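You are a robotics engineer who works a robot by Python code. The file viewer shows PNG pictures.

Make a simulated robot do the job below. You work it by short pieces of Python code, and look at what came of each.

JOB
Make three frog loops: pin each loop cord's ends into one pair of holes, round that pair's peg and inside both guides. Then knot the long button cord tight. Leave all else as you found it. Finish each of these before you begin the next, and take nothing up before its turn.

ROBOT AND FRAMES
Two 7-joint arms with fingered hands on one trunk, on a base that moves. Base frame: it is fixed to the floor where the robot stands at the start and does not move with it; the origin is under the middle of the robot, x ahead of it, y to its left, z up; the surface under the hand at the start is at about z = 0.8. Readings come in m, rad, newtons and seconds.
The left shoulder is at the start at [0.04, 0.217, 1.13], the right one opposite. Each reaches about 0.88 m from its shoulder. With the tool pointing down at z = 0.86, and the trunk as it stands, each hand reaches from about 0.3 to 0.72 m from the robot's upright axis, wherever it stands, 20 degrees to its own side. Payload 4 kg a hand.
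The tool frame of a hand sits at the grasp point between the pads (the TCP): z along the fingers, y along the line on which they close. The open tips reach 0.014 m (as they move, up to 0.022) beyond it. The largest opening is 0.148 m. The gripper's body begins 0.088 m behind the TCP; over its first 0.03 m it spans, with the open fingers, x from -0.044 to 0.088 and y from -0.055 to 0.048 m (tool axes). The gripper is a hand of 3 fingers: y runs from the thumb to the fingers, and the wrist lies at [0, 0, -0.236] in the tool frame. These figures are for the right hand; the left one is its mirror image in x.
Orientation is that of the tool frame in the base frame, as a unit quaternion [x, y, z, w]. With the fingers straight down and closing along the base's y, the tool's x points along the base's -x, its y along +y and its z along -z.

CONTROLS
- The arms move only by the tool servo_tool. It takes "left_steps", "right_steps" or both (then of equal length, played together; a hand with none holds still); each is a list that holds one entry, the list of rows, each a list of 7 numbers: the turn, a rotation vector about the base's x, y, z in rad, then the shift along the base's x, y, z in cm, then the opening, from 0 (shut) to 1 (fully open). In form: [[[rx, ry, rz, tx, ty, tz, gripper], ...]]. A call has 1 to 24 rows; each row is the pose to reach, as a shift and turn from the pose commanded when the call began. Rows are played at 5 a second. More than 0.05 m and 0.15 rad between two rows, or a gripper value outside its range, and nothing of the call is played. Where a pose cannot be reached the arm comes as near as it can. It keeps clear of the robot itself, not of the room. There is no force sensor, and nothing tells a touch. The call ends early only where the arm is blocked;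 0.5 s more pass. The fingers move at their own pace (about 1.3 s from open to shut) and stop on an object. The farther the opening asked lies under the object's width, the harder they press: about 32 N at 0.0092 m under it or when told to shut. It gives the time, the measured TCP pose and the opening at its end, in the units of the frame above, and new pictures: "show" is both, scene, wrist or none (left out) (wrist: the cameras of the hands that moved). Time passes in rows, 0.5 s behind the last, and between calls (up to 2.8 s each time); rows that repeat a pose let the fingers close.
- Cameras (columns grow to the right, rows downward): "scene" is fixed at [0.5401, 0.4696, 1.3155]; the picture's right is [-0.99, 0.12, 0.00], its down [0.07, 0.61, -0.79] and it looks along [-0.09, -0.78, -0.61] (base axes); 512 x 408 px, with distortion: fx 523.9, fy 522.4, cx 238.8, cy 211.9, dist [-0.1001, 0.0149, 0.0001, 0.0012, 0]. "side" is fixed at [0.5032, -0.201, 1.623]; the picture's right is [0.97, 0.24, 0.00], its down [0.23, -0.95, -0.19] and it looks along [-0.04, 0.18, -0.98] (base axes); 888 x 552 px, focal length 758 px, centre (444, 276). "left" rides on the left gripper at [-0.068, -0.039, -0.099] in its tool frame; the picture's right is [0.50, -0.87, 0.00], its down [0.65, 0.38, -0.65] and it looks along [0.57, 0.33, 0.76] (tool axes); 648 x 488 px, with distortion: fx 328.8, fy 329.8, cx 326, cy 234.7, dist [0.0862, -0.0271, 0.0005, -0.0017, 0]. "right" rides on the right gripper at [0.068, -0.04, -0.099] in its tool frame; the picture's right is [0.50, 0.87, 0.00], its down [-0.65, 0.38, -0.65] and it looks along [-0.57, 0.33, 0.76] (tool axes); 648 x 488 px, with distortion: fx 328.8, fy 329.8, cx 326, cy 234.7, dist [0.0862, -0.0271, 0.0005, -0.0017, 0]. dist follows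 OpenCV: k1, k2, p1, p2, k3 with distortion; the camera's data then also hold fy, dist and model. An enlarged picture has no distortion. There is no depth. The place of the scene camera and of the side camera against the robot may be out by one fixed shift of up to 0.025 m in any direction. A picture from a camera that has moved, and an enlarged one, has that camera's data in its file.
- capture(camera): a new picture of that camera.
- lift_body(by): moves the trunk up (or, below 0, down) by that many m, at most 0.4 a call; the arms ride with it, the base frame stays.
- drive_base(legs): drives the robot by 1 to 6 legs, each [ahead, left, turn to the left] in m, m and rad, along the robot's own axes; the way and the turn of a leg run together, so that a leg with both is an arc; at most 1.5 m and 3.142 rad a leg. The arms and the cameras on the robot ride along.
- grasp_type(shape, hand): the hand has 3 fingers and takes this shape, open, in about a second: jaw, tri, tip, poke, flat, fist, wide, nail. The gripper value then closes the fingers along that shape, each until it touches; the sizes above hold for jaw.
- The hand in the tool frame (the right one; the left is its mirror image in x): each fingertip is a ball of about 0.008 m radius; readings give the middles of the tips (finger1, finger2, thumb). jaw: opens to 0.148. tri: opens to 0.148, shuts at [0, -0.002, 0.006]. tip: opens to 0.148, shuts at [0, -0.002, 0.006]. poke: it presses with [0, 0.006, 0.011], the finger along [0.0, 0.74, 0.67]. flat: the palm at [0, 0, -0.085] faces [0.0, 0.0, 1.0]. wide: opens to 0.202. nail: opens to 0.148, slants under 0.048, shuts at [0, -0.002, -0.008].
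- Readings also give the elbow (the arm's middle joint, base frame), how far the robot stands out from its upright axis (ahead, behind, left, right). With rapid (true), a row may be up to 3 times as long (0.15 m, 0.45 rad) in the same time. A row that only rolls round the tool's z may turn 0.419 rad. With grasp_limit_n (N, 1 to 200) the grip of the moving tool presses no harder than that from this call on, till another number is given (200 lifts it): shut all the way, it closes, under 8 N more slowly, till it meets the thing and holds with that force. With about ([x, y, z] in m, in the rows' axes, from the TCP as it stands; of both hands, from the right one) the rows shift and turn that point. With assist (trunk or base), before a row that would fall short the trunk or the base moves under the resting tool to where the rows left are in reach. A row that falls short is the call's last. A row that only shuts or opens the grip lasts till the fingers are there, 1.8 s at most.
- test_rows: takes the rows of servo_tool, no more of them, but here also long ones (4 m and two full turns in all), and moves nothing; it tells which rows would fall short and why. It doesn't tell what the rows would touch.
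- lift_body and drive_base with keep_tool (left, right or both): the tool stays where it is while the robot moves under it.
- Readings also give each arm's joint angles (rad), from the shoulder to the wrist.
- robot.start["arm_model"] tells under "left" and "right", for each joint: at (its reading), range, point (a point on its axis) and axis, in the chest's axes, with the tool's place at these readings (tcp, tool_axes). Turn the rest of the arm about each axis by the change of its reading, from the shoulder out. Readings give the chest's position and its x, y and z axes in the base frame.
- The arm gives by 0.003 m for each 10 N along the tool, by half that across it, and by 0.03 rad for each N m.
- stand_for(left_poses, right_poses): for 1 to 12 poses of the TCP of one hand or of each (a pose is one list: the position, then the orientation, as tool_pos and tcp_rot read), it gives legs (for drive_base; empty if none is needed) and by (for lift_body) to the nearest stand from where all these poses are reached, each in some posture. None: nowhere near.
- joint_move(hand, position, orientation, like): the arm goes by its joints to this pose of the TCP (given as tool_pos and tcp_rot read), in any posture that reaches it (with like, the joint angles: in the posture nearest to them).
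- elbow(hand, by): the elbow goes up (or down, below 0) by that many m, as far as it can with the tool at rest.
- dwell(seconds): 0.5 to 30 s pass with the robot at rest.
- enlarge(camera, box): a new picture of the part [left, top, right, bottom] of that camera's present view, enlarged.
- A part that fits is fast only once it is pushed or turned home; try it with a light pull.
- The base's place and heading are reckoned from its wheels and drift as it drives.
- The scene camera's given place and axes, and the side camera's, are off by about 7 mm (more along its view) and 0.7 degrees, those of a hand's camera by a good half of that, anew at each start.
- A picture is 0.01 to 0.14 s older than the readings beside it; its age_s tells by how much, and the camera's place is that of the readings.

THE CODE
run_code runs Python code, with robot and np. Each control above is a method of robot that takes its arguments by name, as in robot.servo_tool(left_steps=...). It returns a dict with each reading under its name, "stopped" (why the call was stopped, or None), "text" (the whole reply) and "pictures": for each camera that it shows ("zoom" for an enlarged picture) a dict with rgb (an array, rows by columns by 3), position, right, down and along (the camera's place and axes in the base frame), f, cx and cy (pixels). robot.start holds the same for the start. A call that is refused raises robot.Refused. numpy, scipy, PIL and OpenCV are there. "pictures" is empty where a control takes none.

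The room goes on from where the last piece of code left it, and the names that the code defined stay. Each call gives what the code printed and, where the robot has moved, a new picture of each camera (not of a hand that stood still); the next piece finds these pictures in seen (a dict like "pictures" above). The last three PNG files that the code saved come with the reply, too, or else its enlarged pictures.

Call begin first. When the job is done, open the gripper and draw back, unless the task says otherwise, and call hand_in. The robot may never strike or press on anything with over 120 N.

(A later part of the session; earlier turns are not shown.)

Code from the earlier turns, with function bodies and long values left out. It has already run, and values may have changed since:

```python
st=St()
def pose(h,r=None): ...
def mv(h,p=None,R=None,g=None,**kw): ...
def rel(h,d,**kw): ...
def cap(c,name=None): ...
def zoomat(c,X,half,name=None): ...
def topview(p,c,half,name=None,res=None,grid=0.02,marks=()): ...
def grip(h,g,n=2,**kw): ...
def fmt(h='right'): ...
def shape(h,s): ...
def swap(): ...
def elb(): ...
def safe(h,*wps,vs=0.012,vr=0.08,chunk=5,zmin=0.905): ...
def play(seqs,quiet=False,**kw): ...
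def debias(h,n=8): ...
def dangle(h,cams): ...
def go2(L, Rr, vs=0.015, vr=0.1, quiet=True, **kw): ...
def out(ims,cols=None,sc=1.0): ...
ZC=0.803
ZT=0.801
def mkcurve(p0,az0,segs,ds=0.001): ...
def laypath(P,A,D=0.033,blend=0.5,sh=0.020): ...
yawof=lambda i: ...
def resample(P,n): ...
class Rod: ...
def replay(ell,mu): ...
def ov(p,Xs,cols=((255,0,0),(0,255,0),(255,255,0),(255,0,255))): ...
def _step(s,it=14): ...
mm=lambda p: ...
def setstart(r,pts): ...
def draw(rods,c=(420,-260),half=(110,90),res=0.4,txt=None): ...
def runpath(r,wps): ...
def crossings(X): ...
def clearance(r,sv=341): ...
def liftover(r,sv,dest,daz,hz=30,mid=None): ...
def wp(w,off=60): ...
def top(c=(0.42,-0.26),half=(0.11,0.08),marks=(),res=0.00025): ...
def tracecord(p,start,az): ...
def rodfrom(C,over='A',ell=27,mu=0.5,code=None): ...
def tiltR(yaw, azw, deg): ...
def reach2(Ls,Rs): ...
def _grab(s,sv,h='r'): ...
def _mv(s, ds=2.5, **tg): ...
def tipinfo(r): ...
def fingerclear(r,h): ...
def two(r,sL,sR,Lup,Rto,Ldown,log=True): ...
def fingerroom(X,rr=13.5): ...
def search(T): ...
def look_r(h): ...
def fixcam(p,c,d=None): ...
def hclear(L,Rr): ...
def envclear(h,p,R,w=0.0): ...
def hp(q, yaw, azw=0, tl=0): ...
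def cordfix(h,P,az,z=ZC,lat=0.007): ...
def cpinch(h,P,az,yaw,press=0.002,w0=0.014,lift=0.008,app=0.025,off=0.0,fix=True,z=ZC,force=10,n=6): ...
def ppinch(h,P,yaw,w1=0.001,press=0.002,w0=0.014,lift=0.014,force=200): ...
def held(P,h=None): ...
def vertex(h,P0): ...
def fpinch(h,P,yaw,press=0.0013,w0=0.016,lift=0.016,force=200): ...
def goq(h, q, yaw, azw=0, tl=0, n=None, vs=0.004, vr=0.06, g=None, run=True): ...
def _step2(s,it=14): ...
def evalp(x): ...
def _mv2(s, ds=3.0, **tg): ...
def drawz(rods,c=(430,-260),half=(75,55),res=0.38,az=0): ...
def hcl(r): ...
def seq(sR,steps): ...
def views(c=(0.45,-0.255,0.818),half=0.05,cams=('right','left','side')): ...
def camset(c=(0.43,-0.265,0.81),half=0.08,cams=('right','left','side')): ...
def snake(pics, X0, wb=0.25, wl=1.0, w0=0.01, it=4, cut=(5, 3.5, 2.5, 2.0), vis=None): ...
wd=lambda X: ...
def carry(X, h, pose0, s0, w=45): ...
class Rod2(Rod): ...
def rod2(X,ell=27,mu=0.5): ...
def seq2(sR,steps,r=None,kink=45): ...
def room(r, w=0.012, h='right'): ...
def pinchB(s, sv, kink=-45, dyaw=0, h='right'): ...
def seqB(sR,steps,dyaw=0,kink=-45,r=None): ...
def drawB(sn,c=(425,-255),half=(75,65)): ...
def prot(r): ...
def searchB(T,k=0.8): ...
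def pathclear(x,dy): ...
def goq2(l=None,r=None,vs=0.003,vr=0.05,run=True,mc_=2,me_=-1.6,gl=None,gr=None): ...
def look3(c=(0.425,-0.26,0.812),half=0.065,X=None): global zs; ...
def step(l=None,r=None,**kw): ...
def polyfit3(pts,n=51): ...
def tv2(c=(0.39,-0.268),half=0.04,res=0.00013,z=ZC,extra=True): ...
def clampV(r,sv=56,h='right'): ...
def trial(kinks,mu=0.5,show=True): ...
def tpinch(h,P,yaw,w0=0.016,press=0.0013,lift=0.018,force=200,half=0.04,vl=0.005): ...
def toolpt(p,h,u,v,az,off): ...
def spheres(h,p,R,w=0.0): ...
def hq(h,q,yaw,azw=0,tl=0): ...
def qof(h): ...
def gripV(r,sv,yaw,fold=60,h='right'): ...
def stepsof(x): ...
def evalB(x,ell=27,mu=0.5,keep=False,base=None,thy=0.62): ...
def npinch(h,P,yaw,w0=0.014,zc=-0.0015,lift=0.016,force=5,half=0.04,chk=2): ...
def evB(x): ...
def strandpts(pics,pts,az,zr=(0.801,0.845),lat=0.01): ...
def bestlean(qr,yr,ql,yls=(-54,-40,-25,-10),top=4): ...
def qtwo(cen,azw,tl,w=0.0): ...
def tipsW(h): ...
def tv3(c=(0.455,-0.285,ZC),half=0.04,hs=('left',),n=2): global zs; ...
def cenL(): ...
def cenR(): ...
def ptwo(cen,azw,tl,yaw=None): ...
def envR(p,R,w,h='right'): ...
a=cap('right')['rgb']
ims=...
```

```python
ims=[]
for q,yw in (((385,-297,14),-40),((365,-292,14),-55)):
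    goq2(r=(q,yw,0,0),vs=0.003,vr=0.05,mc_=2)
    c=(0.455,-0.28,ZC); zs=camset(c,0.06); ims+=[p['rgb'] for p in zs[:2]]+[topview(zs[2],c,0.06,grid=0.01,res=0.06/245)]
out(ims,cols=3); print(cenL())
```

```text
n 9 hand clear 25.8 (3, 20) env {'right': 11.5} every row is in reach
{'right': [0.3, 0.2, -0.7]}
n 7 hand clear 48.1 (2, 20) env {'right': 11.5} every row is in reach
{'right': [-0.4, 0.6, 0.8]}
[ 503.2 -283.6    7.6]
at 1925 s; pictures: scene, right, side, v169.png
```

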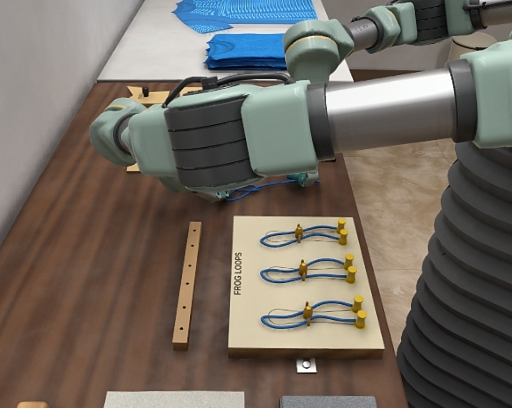

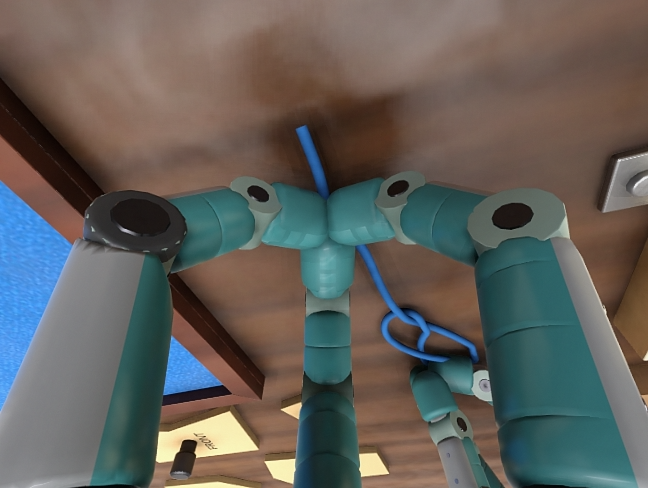

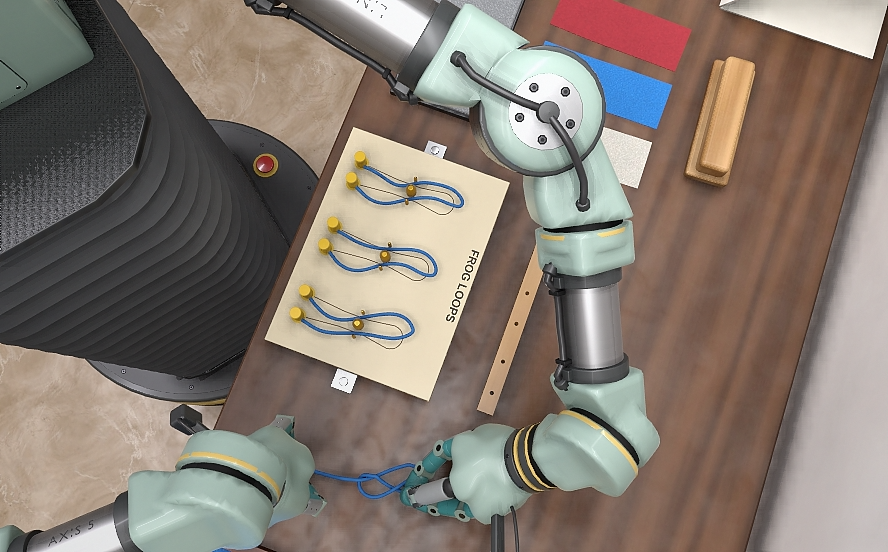

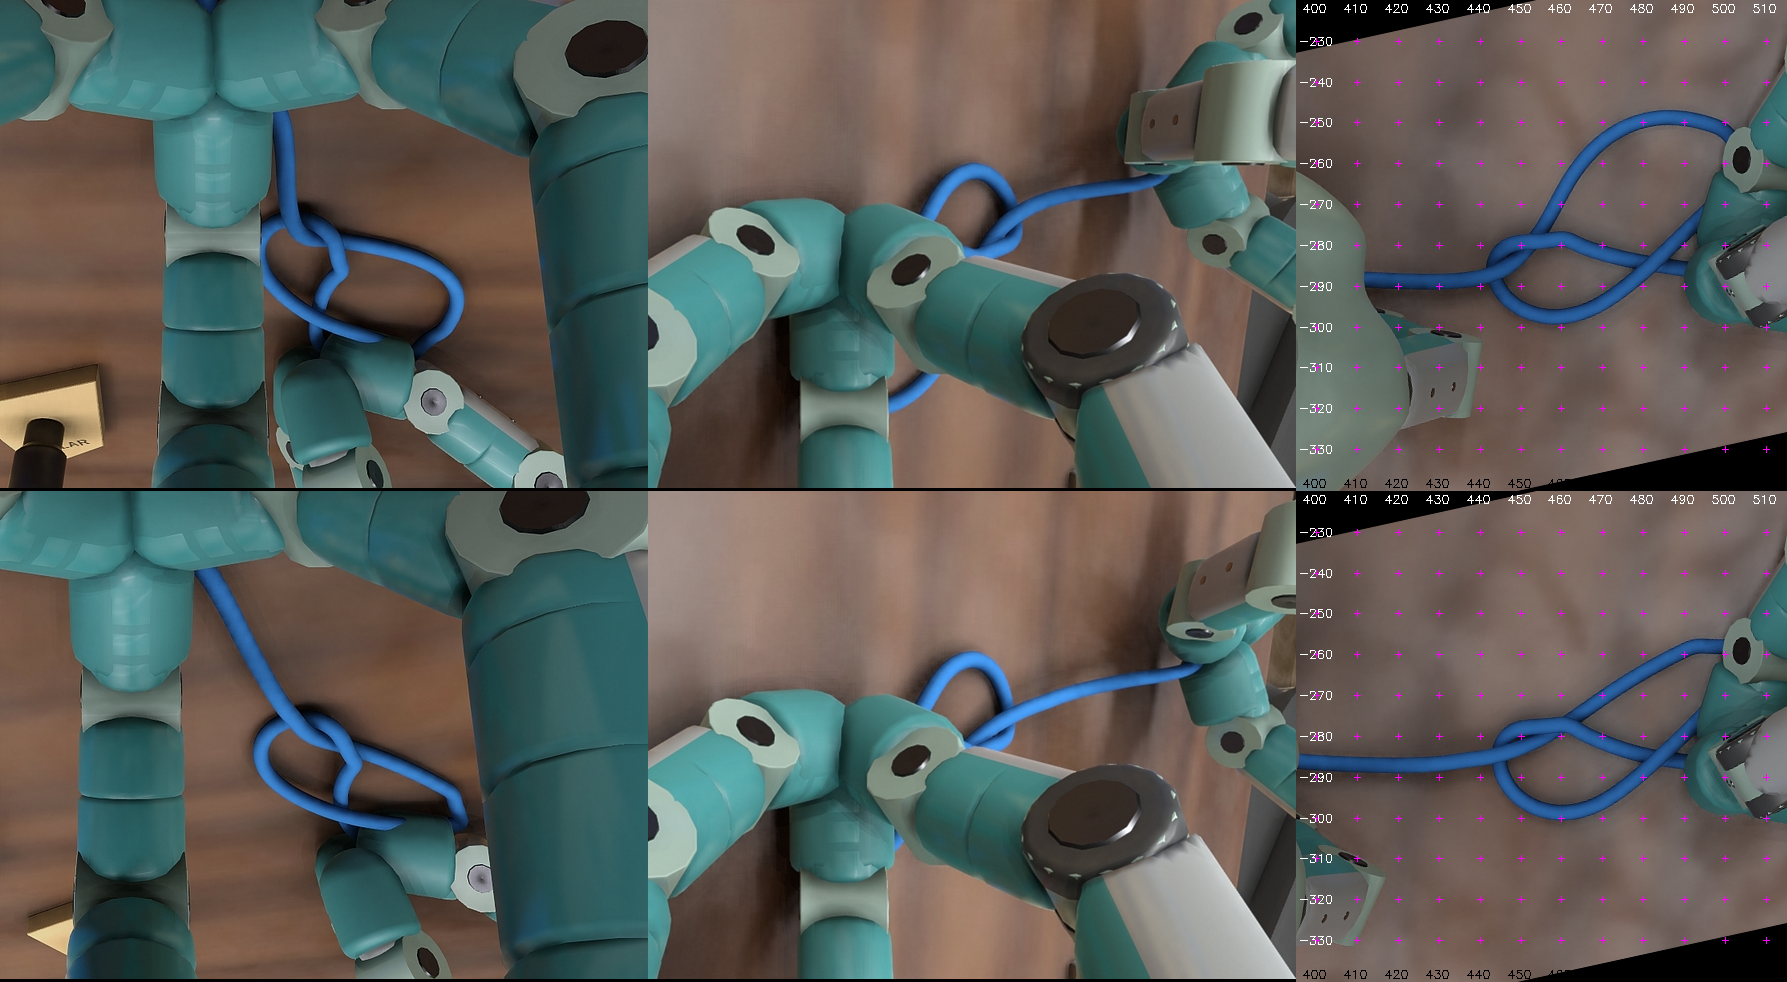

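```python
ims=[]
for q,yw in (((350,-291,14),-60),((335,-290,14),-62)):
    goq2(r=(q,yw,0,0),vs=0.0025,vr=0.05,mc_=2)
    c=(0.465,-0.28,ZC); zs=camset(c,0.05); ims+=[p['rgb'] for p in zs[:2]]+[topview(zs[2],c,0.05,grid=0.01,res=0.05/245)]
out(ims,cols=3); print(cenL())
```

```text
n 7 hand clear 71.6 (2, 20) env {'right': 11.5} every row is in reach
{'right': [-0.3, 1.3, -0.7]}
n 7 hand clear 88.3 (2, 20) env {'right': 11.5} every row is in reach
{'right': [0.6, 0.3, 1.0]}
[ 503.2 -283.6    7.6]
at 1933 s; pictures: scene, right, side, v170.png
```

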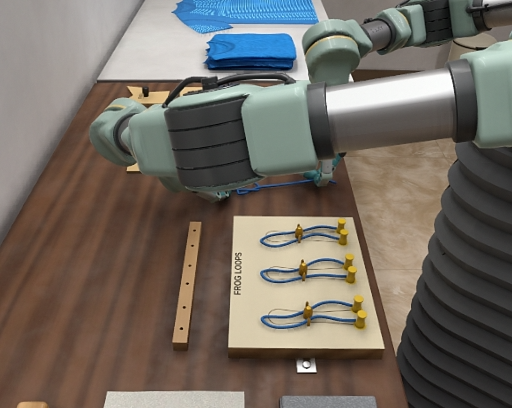

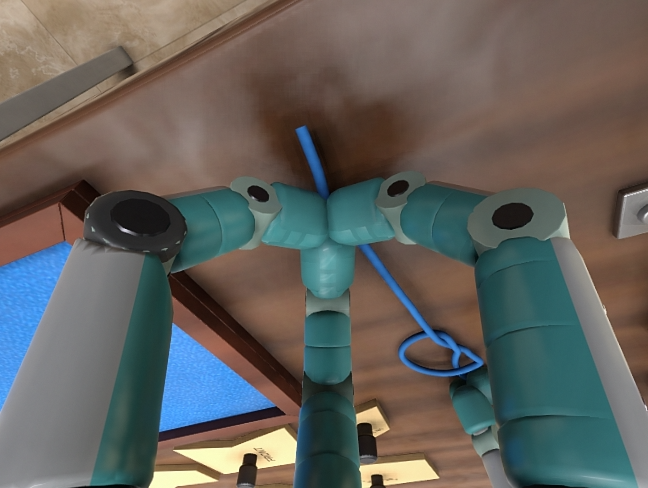

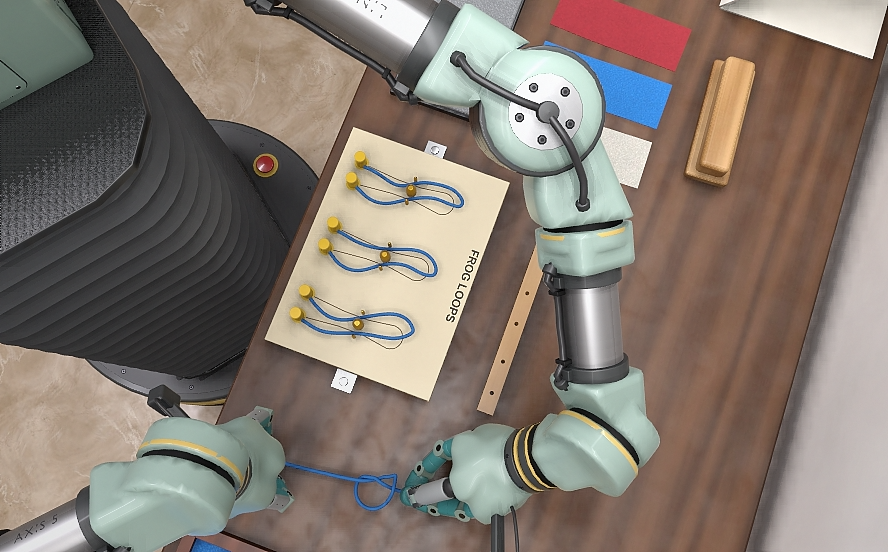

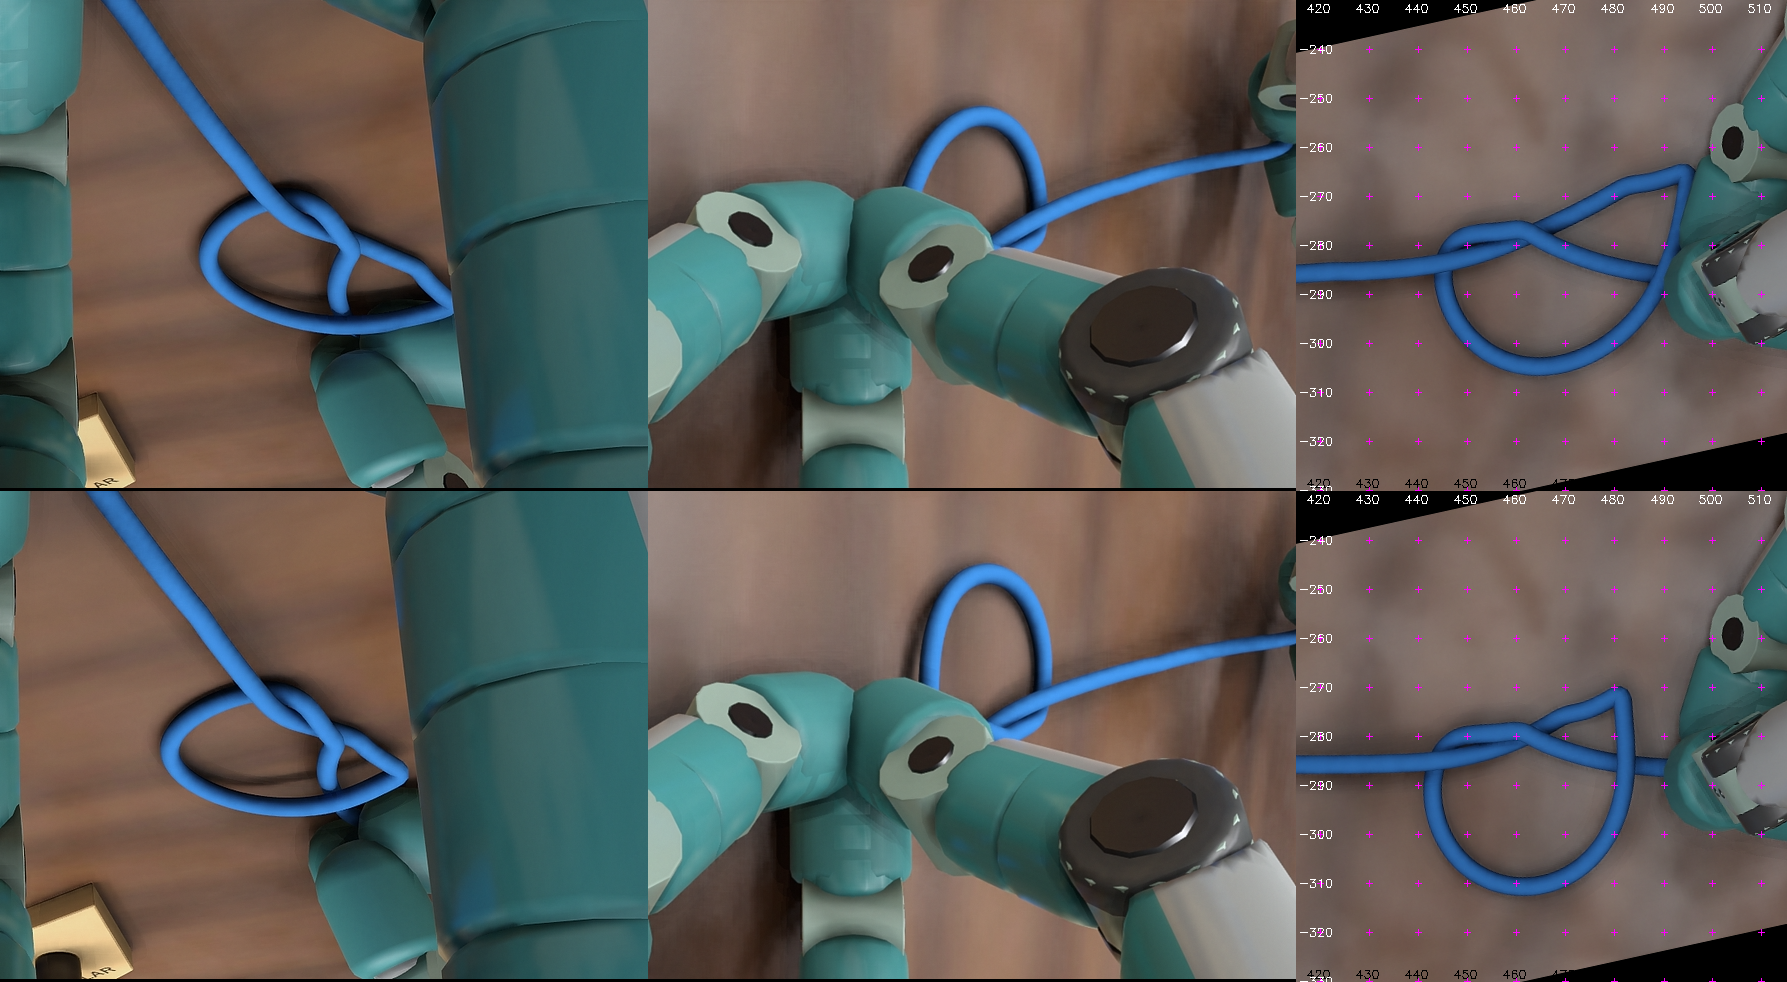

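```python
ims=[]
for q,yw in (((320,-290,15),-62),((305,-290,16),-62)):
    goq2(r=(q,yw,0,0),vs=0.0025,vr=0.05,mc_=2)
    c=(0.455,-0.285,ZC); zs=camset(c,0.045); ims+=[p['rgb'] for p in zs[:2]]+[topview(zs[2],c,0.045,grid=0.01,res=0.045/245)]
out(ims,cols=3); print(cenL(),st.r['right_elbow'])
```

```text
n 7 hand clear 99.0 () env {'right': 11.6} every row is in reach
{'right': [0.3, 1.0, 1.1]}
n 7 hand clear 99.0 () env {'right': 12.6} every row is in reach
{'right': [-0.8, 2.0, 0.4]}
[ 503.2 -283.6    7.6] [0.0763, -0.451, 1.0467]
at 1942 s; pictures: scene, right, side, v171.png
```

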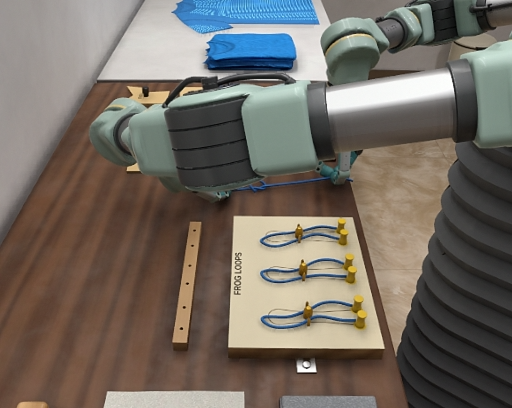

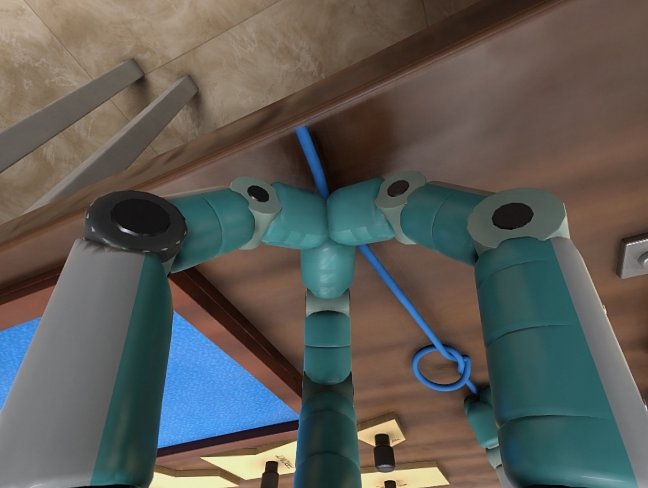

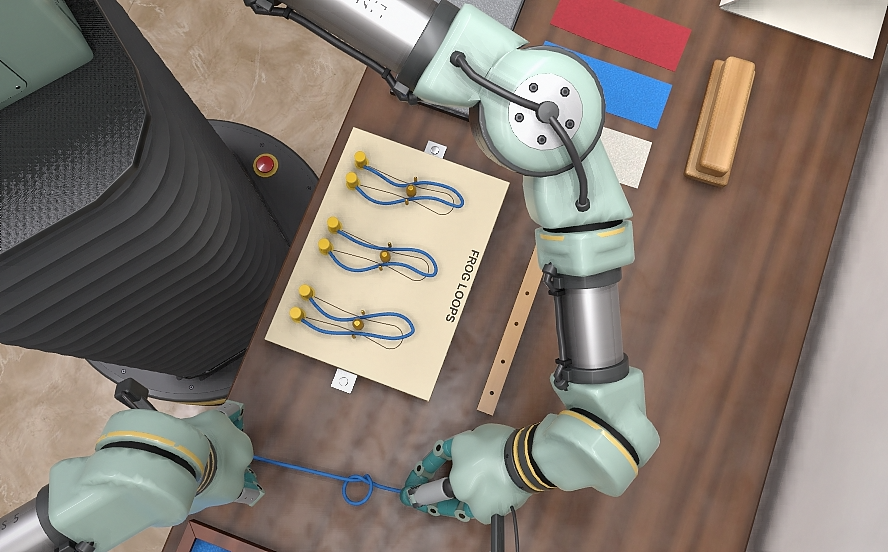

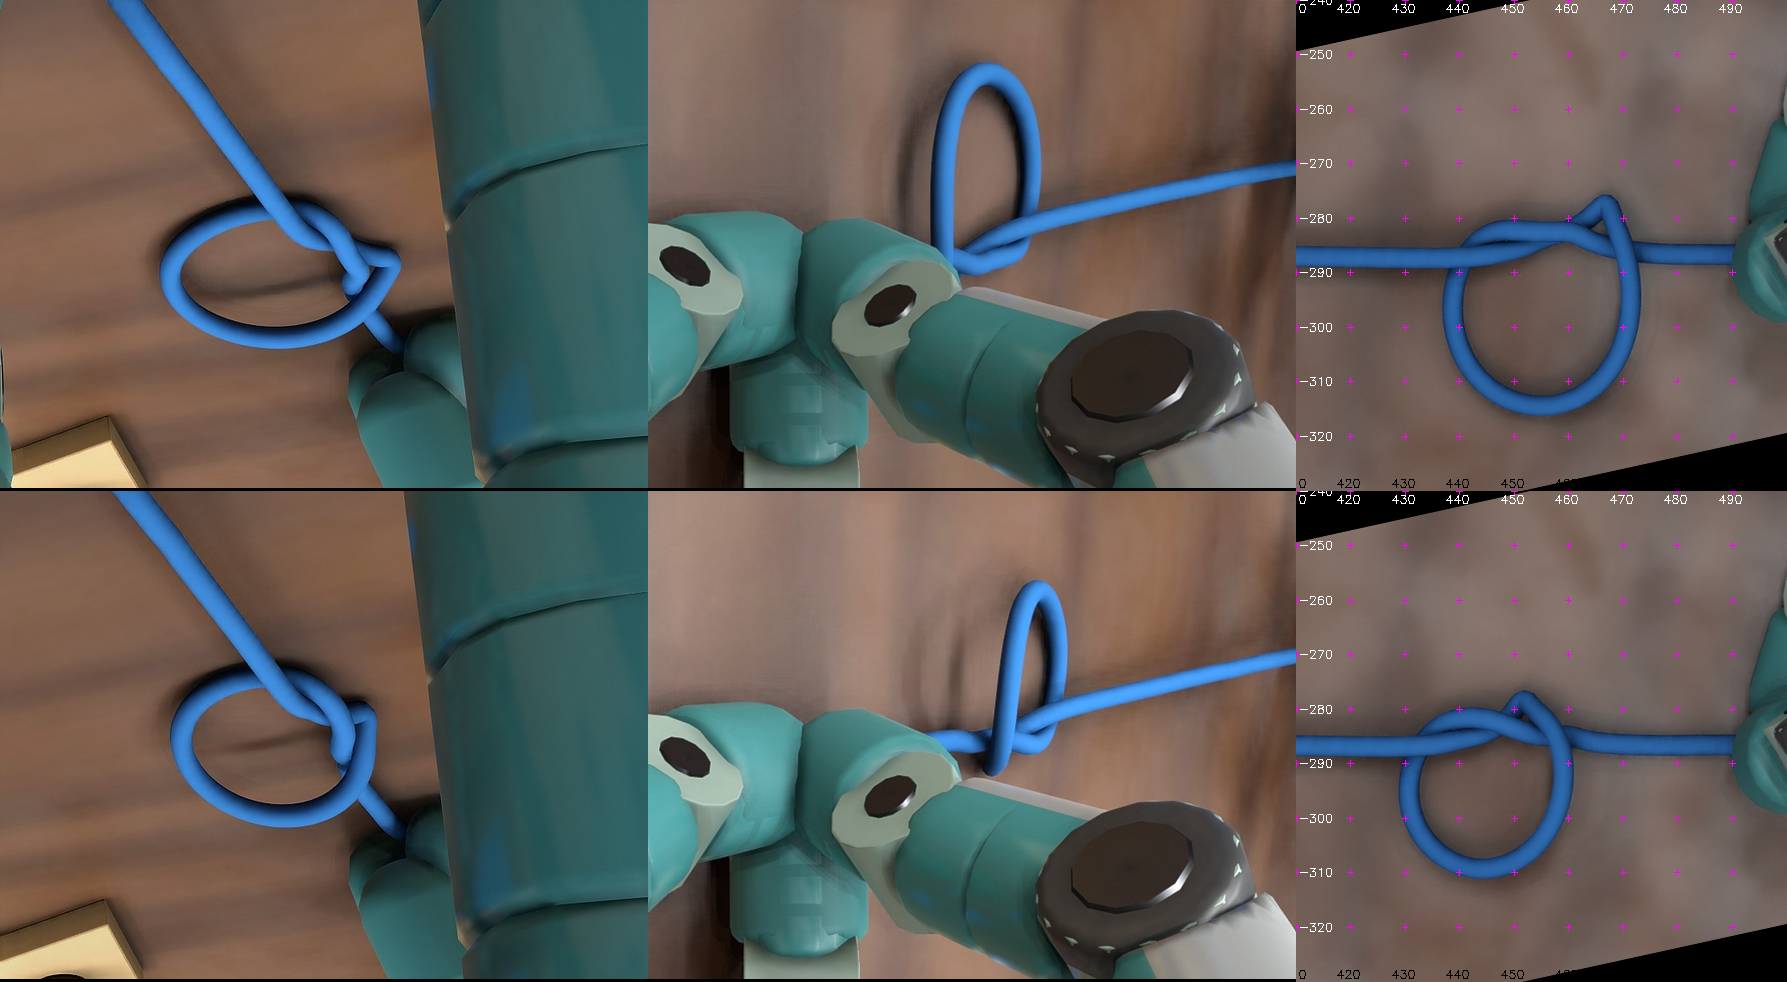

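```python
ims=[]
for q,yw in (((290,-290,17),-62),((275,-290,18),-62)):
    goq2(r=(q,yw,0,0),vs=0.0025,vr=0.05,mc_=2)
    c=(0.432,-0.287,ZC); zs=camset(c,0.035); ims+=[p['rgb'] for p in zs[:2]]+[topview(zs[2],c,0.035,grid=0.01,res=0.035/245)]
out(ims,cols=3); print(cenL(),st.r['right_elbow'])
```

```text
n 7 hand clear 99.0 () env {'right': 13.6} every row is in reach
{'right': [0.7, 0.0, -0.9]}
n 7 hand clear 99.0 () env {'right': 14.6} every row is in reach
{'right': [-0.2, 1.7, -0.7]}
[ 503.2 -283.6    7.6] [0.0569, -0.4641, 1.0444]
at 1950 s; pictures: scene, right, side, v172.png
```

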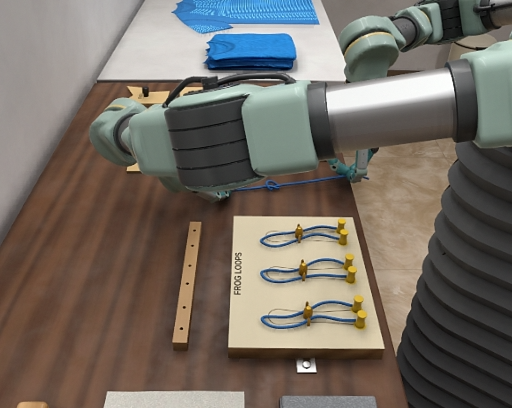

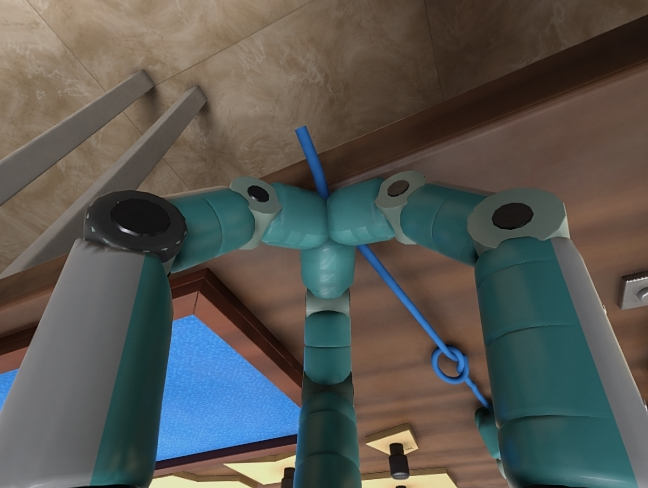

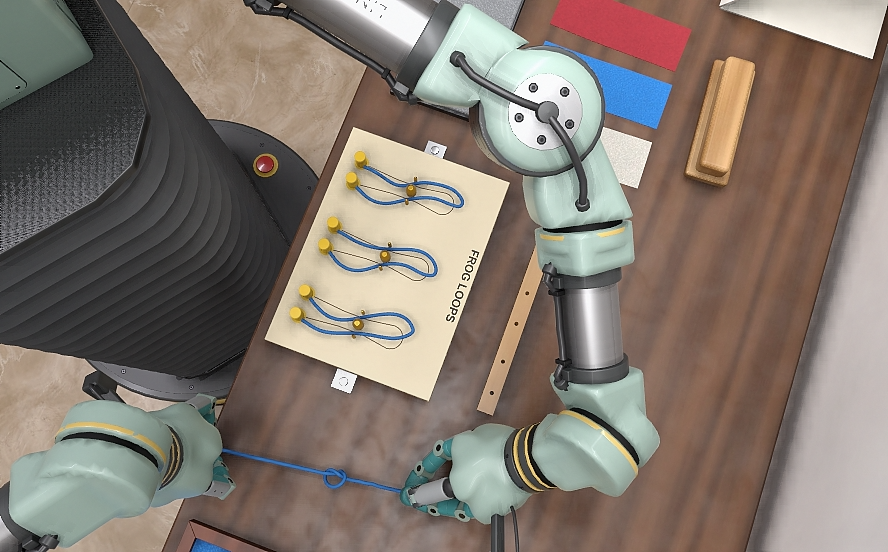

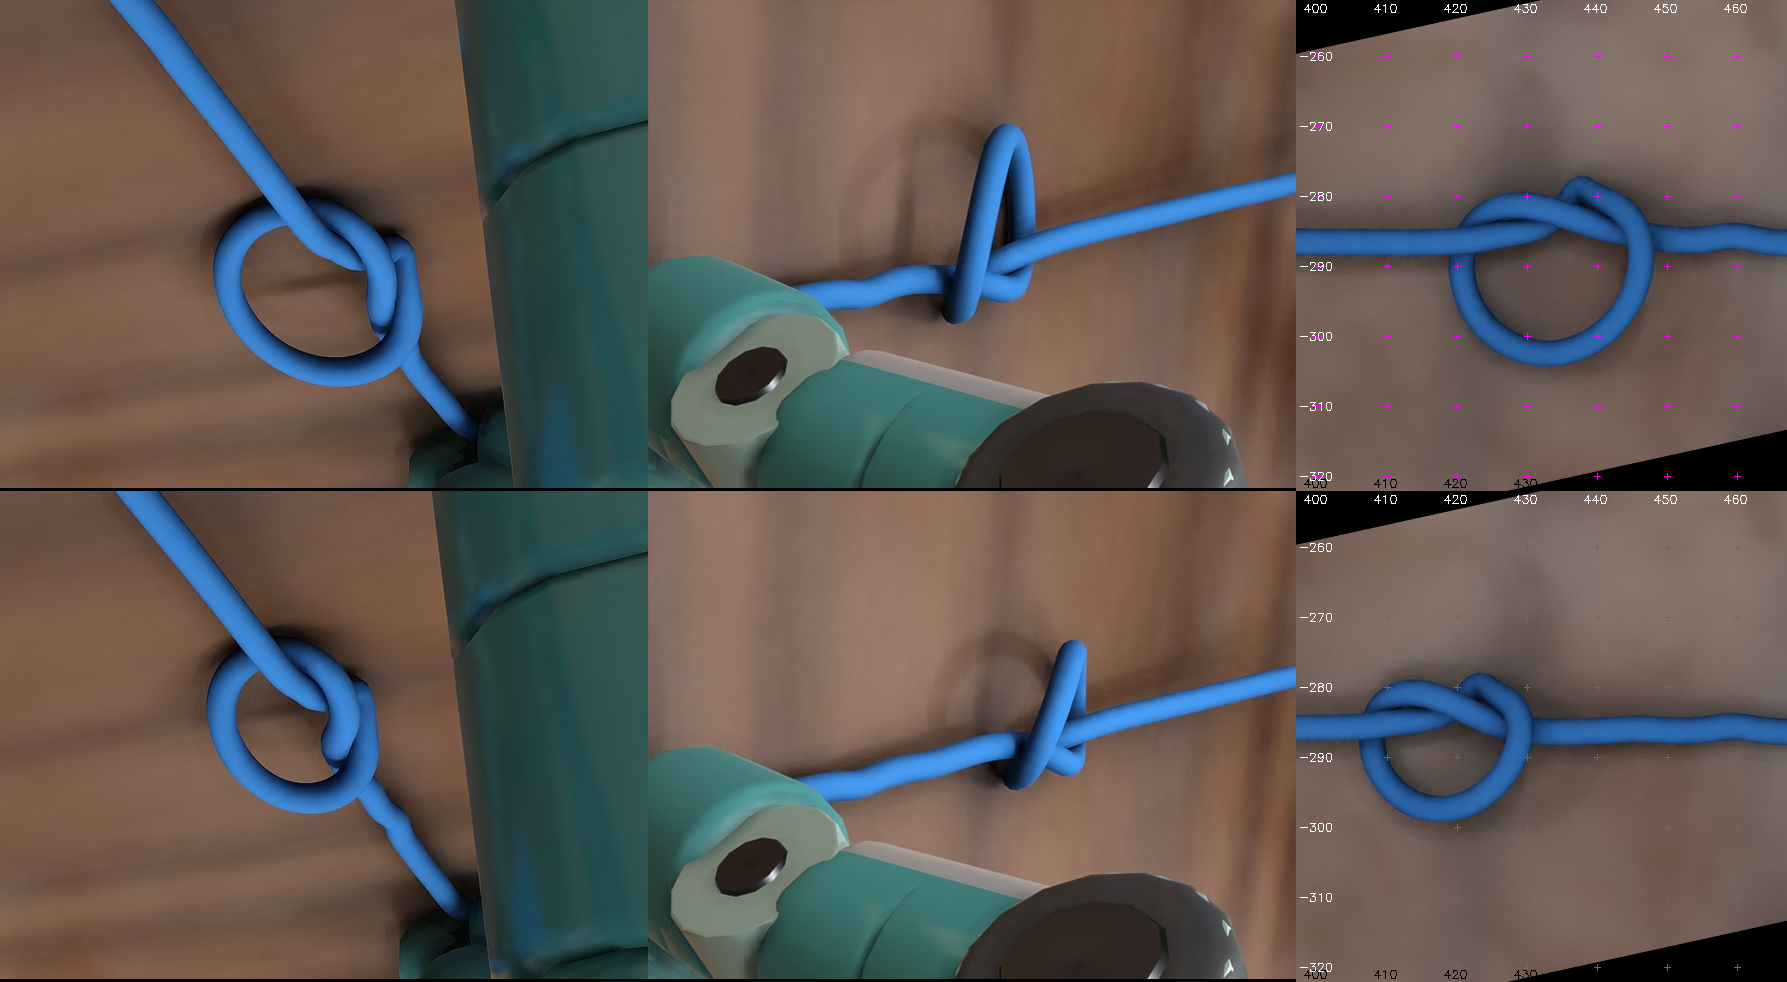

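```python
rel('left',[0,0,-0.001],vs=0.001,quiet=True); print(cenL(),(pose('left')[0]-st.cmd['left'][0])*1000)
ims=[]
for q,yw in (((263,-290,18),-62),((252,-290,18),-62)):
    goq2(r=(q,yw,0,0),vs=0.002,vr=0.05,mc_=2)
    c=(0.405,-0.287,0.808); zs=camset(c,0.03); ims+=[p['rgb'] for p in zs[:2]]+[topview(zs[2],c,0.03,grid=0.01,res=0.03/245)]
out(ims,cols=3); print(cenL(),st.r['right_elbow'],fmt('right'))
```

```text
[ 503.3 -283.6    7.5] [-0.6933  0.3941  0.8462]
n 6 hand clear 99.0 () env {'right': 15.5} every row is in reach
{'right': [-0.5, 0.9, 0.7]}
n 6 hand clear 99.0 () env {'right': 15.5} every row is in reach
{'right': [0.4, -0.1, 0.7]}
[ 503.3 -283.6    7.4] [0.0441, -0.4743, 1.0405] r [7.8 7.  6.6] z [-6.2 -6.9 -7.3] w 0.0
at 1958 s; pictures: scene, right, side, v173.png
```

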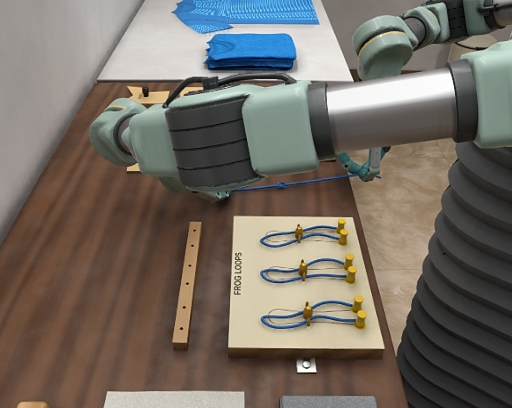

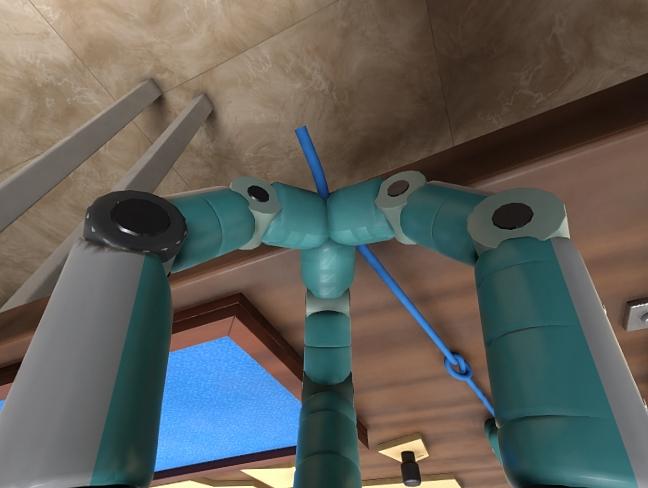

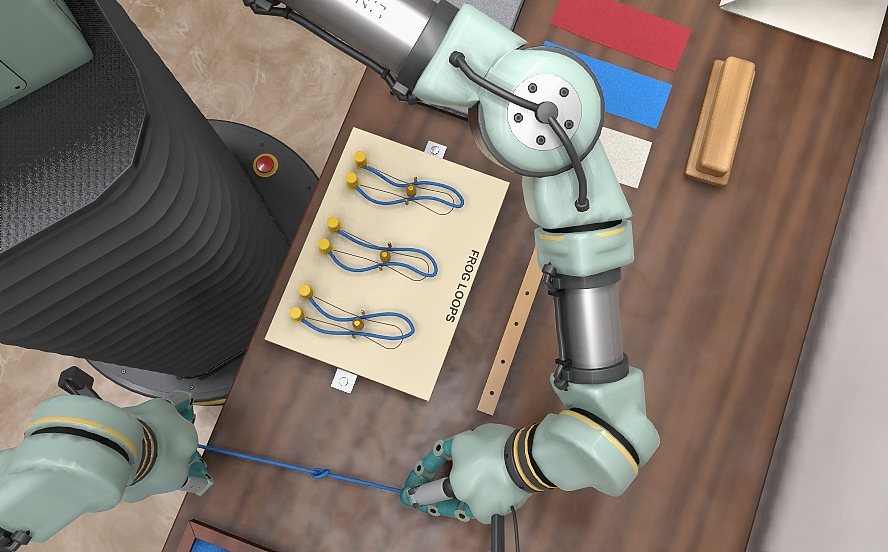

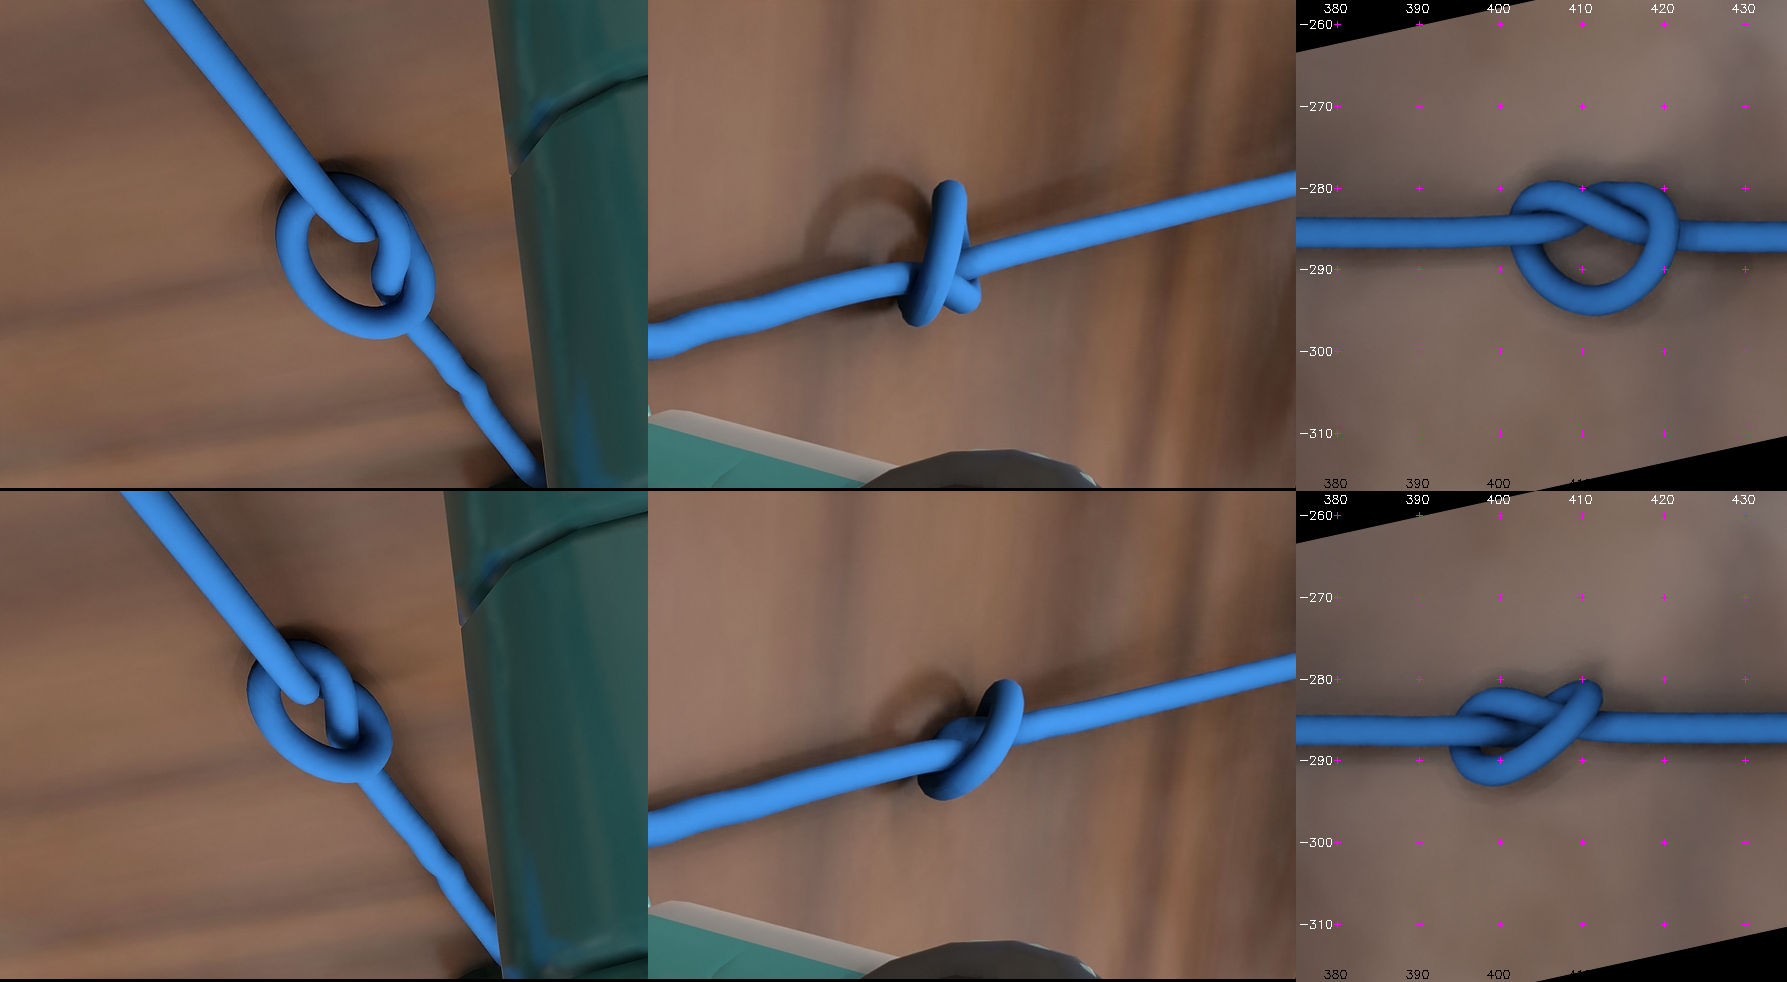

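```python
ims=[]
for q,yw in (((247,-290,18),-62),((242,-290,18),-62)):
    goq2(r=(q,yw,0,0),vs=0.0015,vr=0.05,mc_=2); print(cenL(),fmt('right'))
    c=(0.397,-0.286,0.810); zs=camset(c,0.022); ims+=[zs[0]['rgb'],zs[1]['rgb'],topview(zs[2],c,0.022,grid=0.01,res=0.022/245)]
out(ims,cols=3)
```

```text
n 4 hand clear 99.0 () env {'right': 15.5} every row is in reach
{'right': [0.2, -0.5, -0.6]}
[ 503.3 -283.6    7.4] r [7.8 7.  6.6] z [-6.2 -6.9 -7.3] w 0.0
n 4 hand clear 99.0 () env {'right': 15.5} every row is in reach
{'right': [0.5, 0.2, 0.2]}
[ 503.2 -282.5    7.2] r [7.8 7.  6.6] z [-6.2 -6.9 -7.3] w 0.0
at 1965 s; pictures: scene, right, side, v174.png
```

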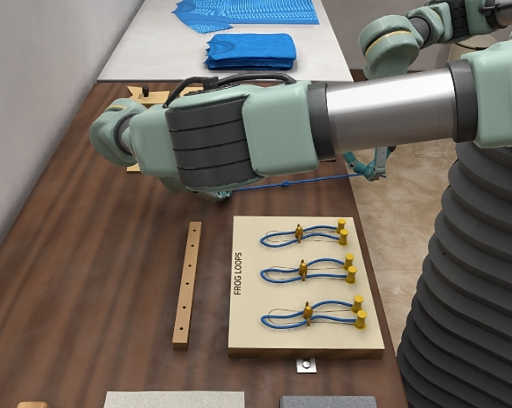

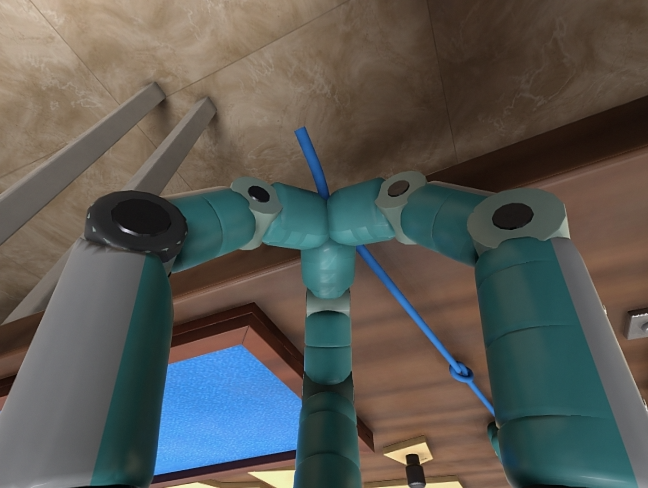

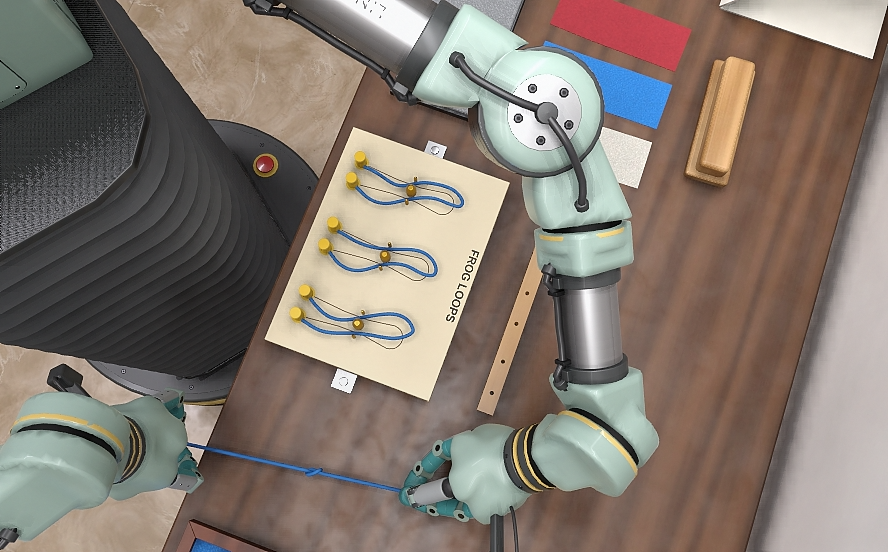

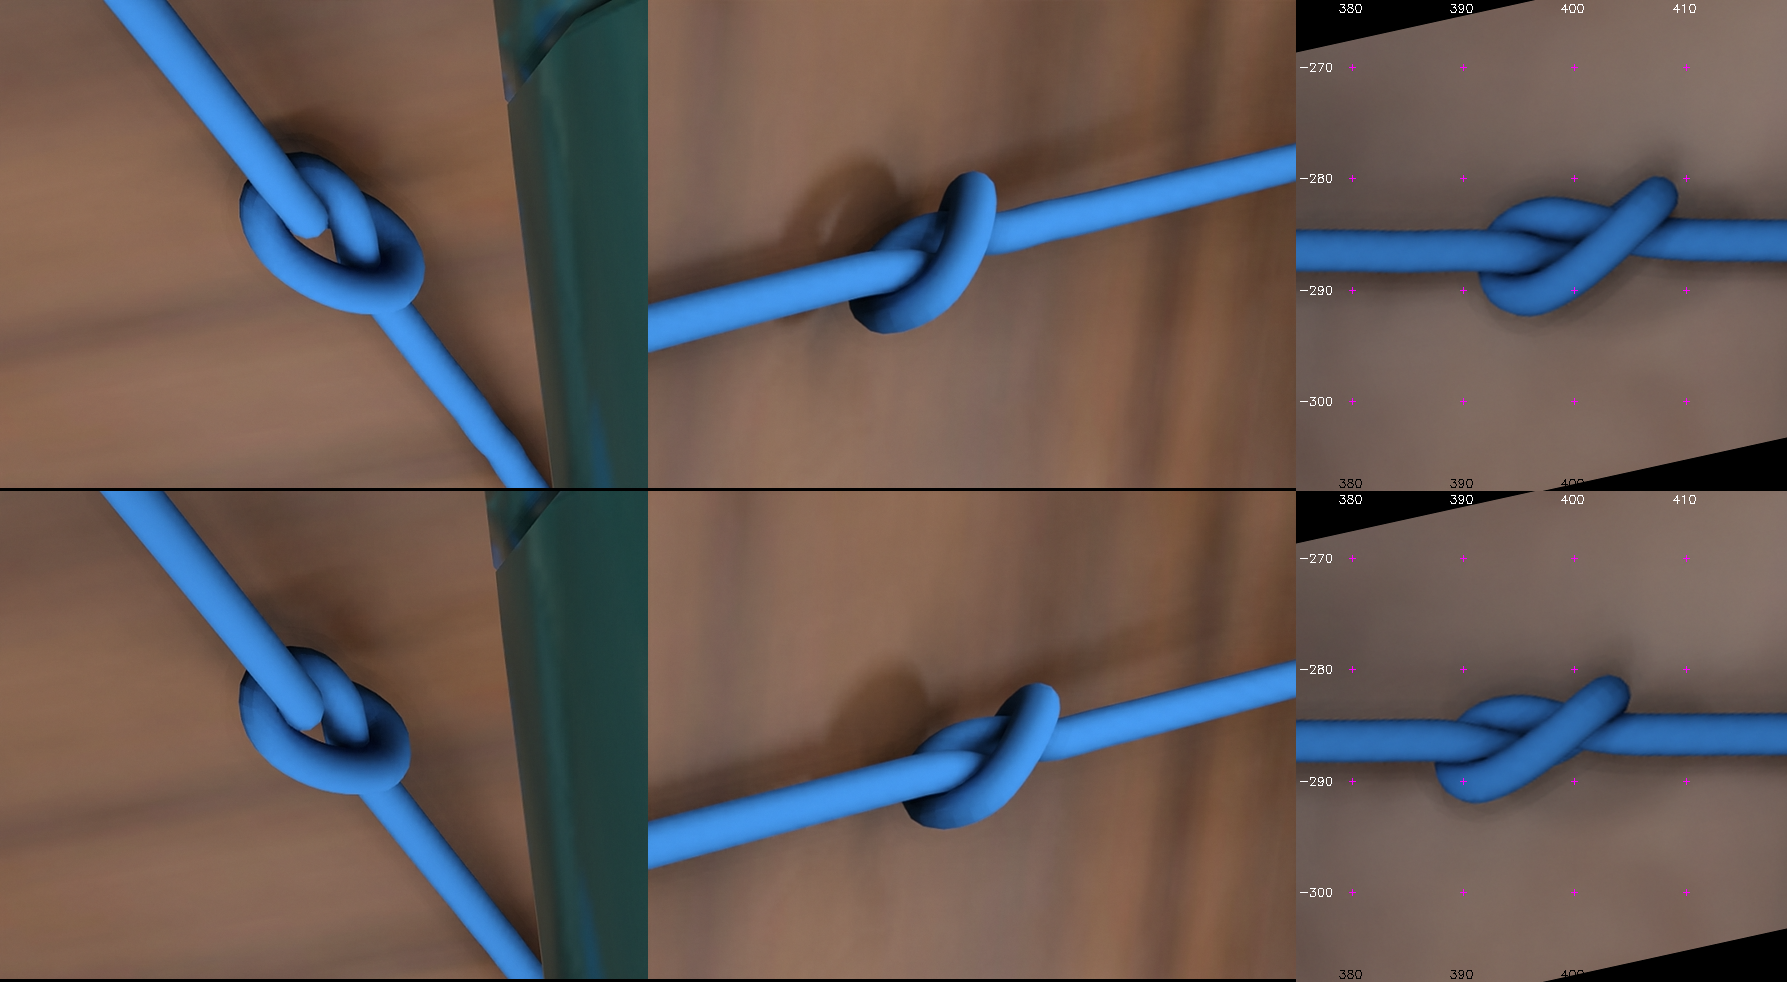

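```python
ims=[]
for q,yw in (((238,-290,18),-62),((234,-290,18),-62)):
    goq2(r=(q,yw,0,0),vs=0.0015,vr=0.05,mc_=2); print(cenL(),fmt('right'))
    c=(0.393,-0.286,0.810); zs=camset(c,0.02); ims+=[zs[0]['rgb'],zs[1]['rgb'],topview(zs[2],c,0.02,grid=0.01,res=0.02/245)]
out(ims,cols=3)
```

```text
n 3 hand clear 99.0 () env {'right': 15.5} every row is in reach
{'right': [-0.3, 0.3, -0.2]}
[ 502.8 -282.6    7.2] r [7.8 7.  6.6] z [-6.2 -6.9 -7.3] w 0.0
n 3 hand clear 99.0 () env {'right': 15.5} every row is in reach
{'right': [-0.6, 0.2, -1.6]}
[ 502.8 -282.6    7.2] r [7.8 7.  6.6] z [-6.2 -6.9 -7.3] w 0.0
at 1971 s; pictures: scene, right, side, v175.png
```

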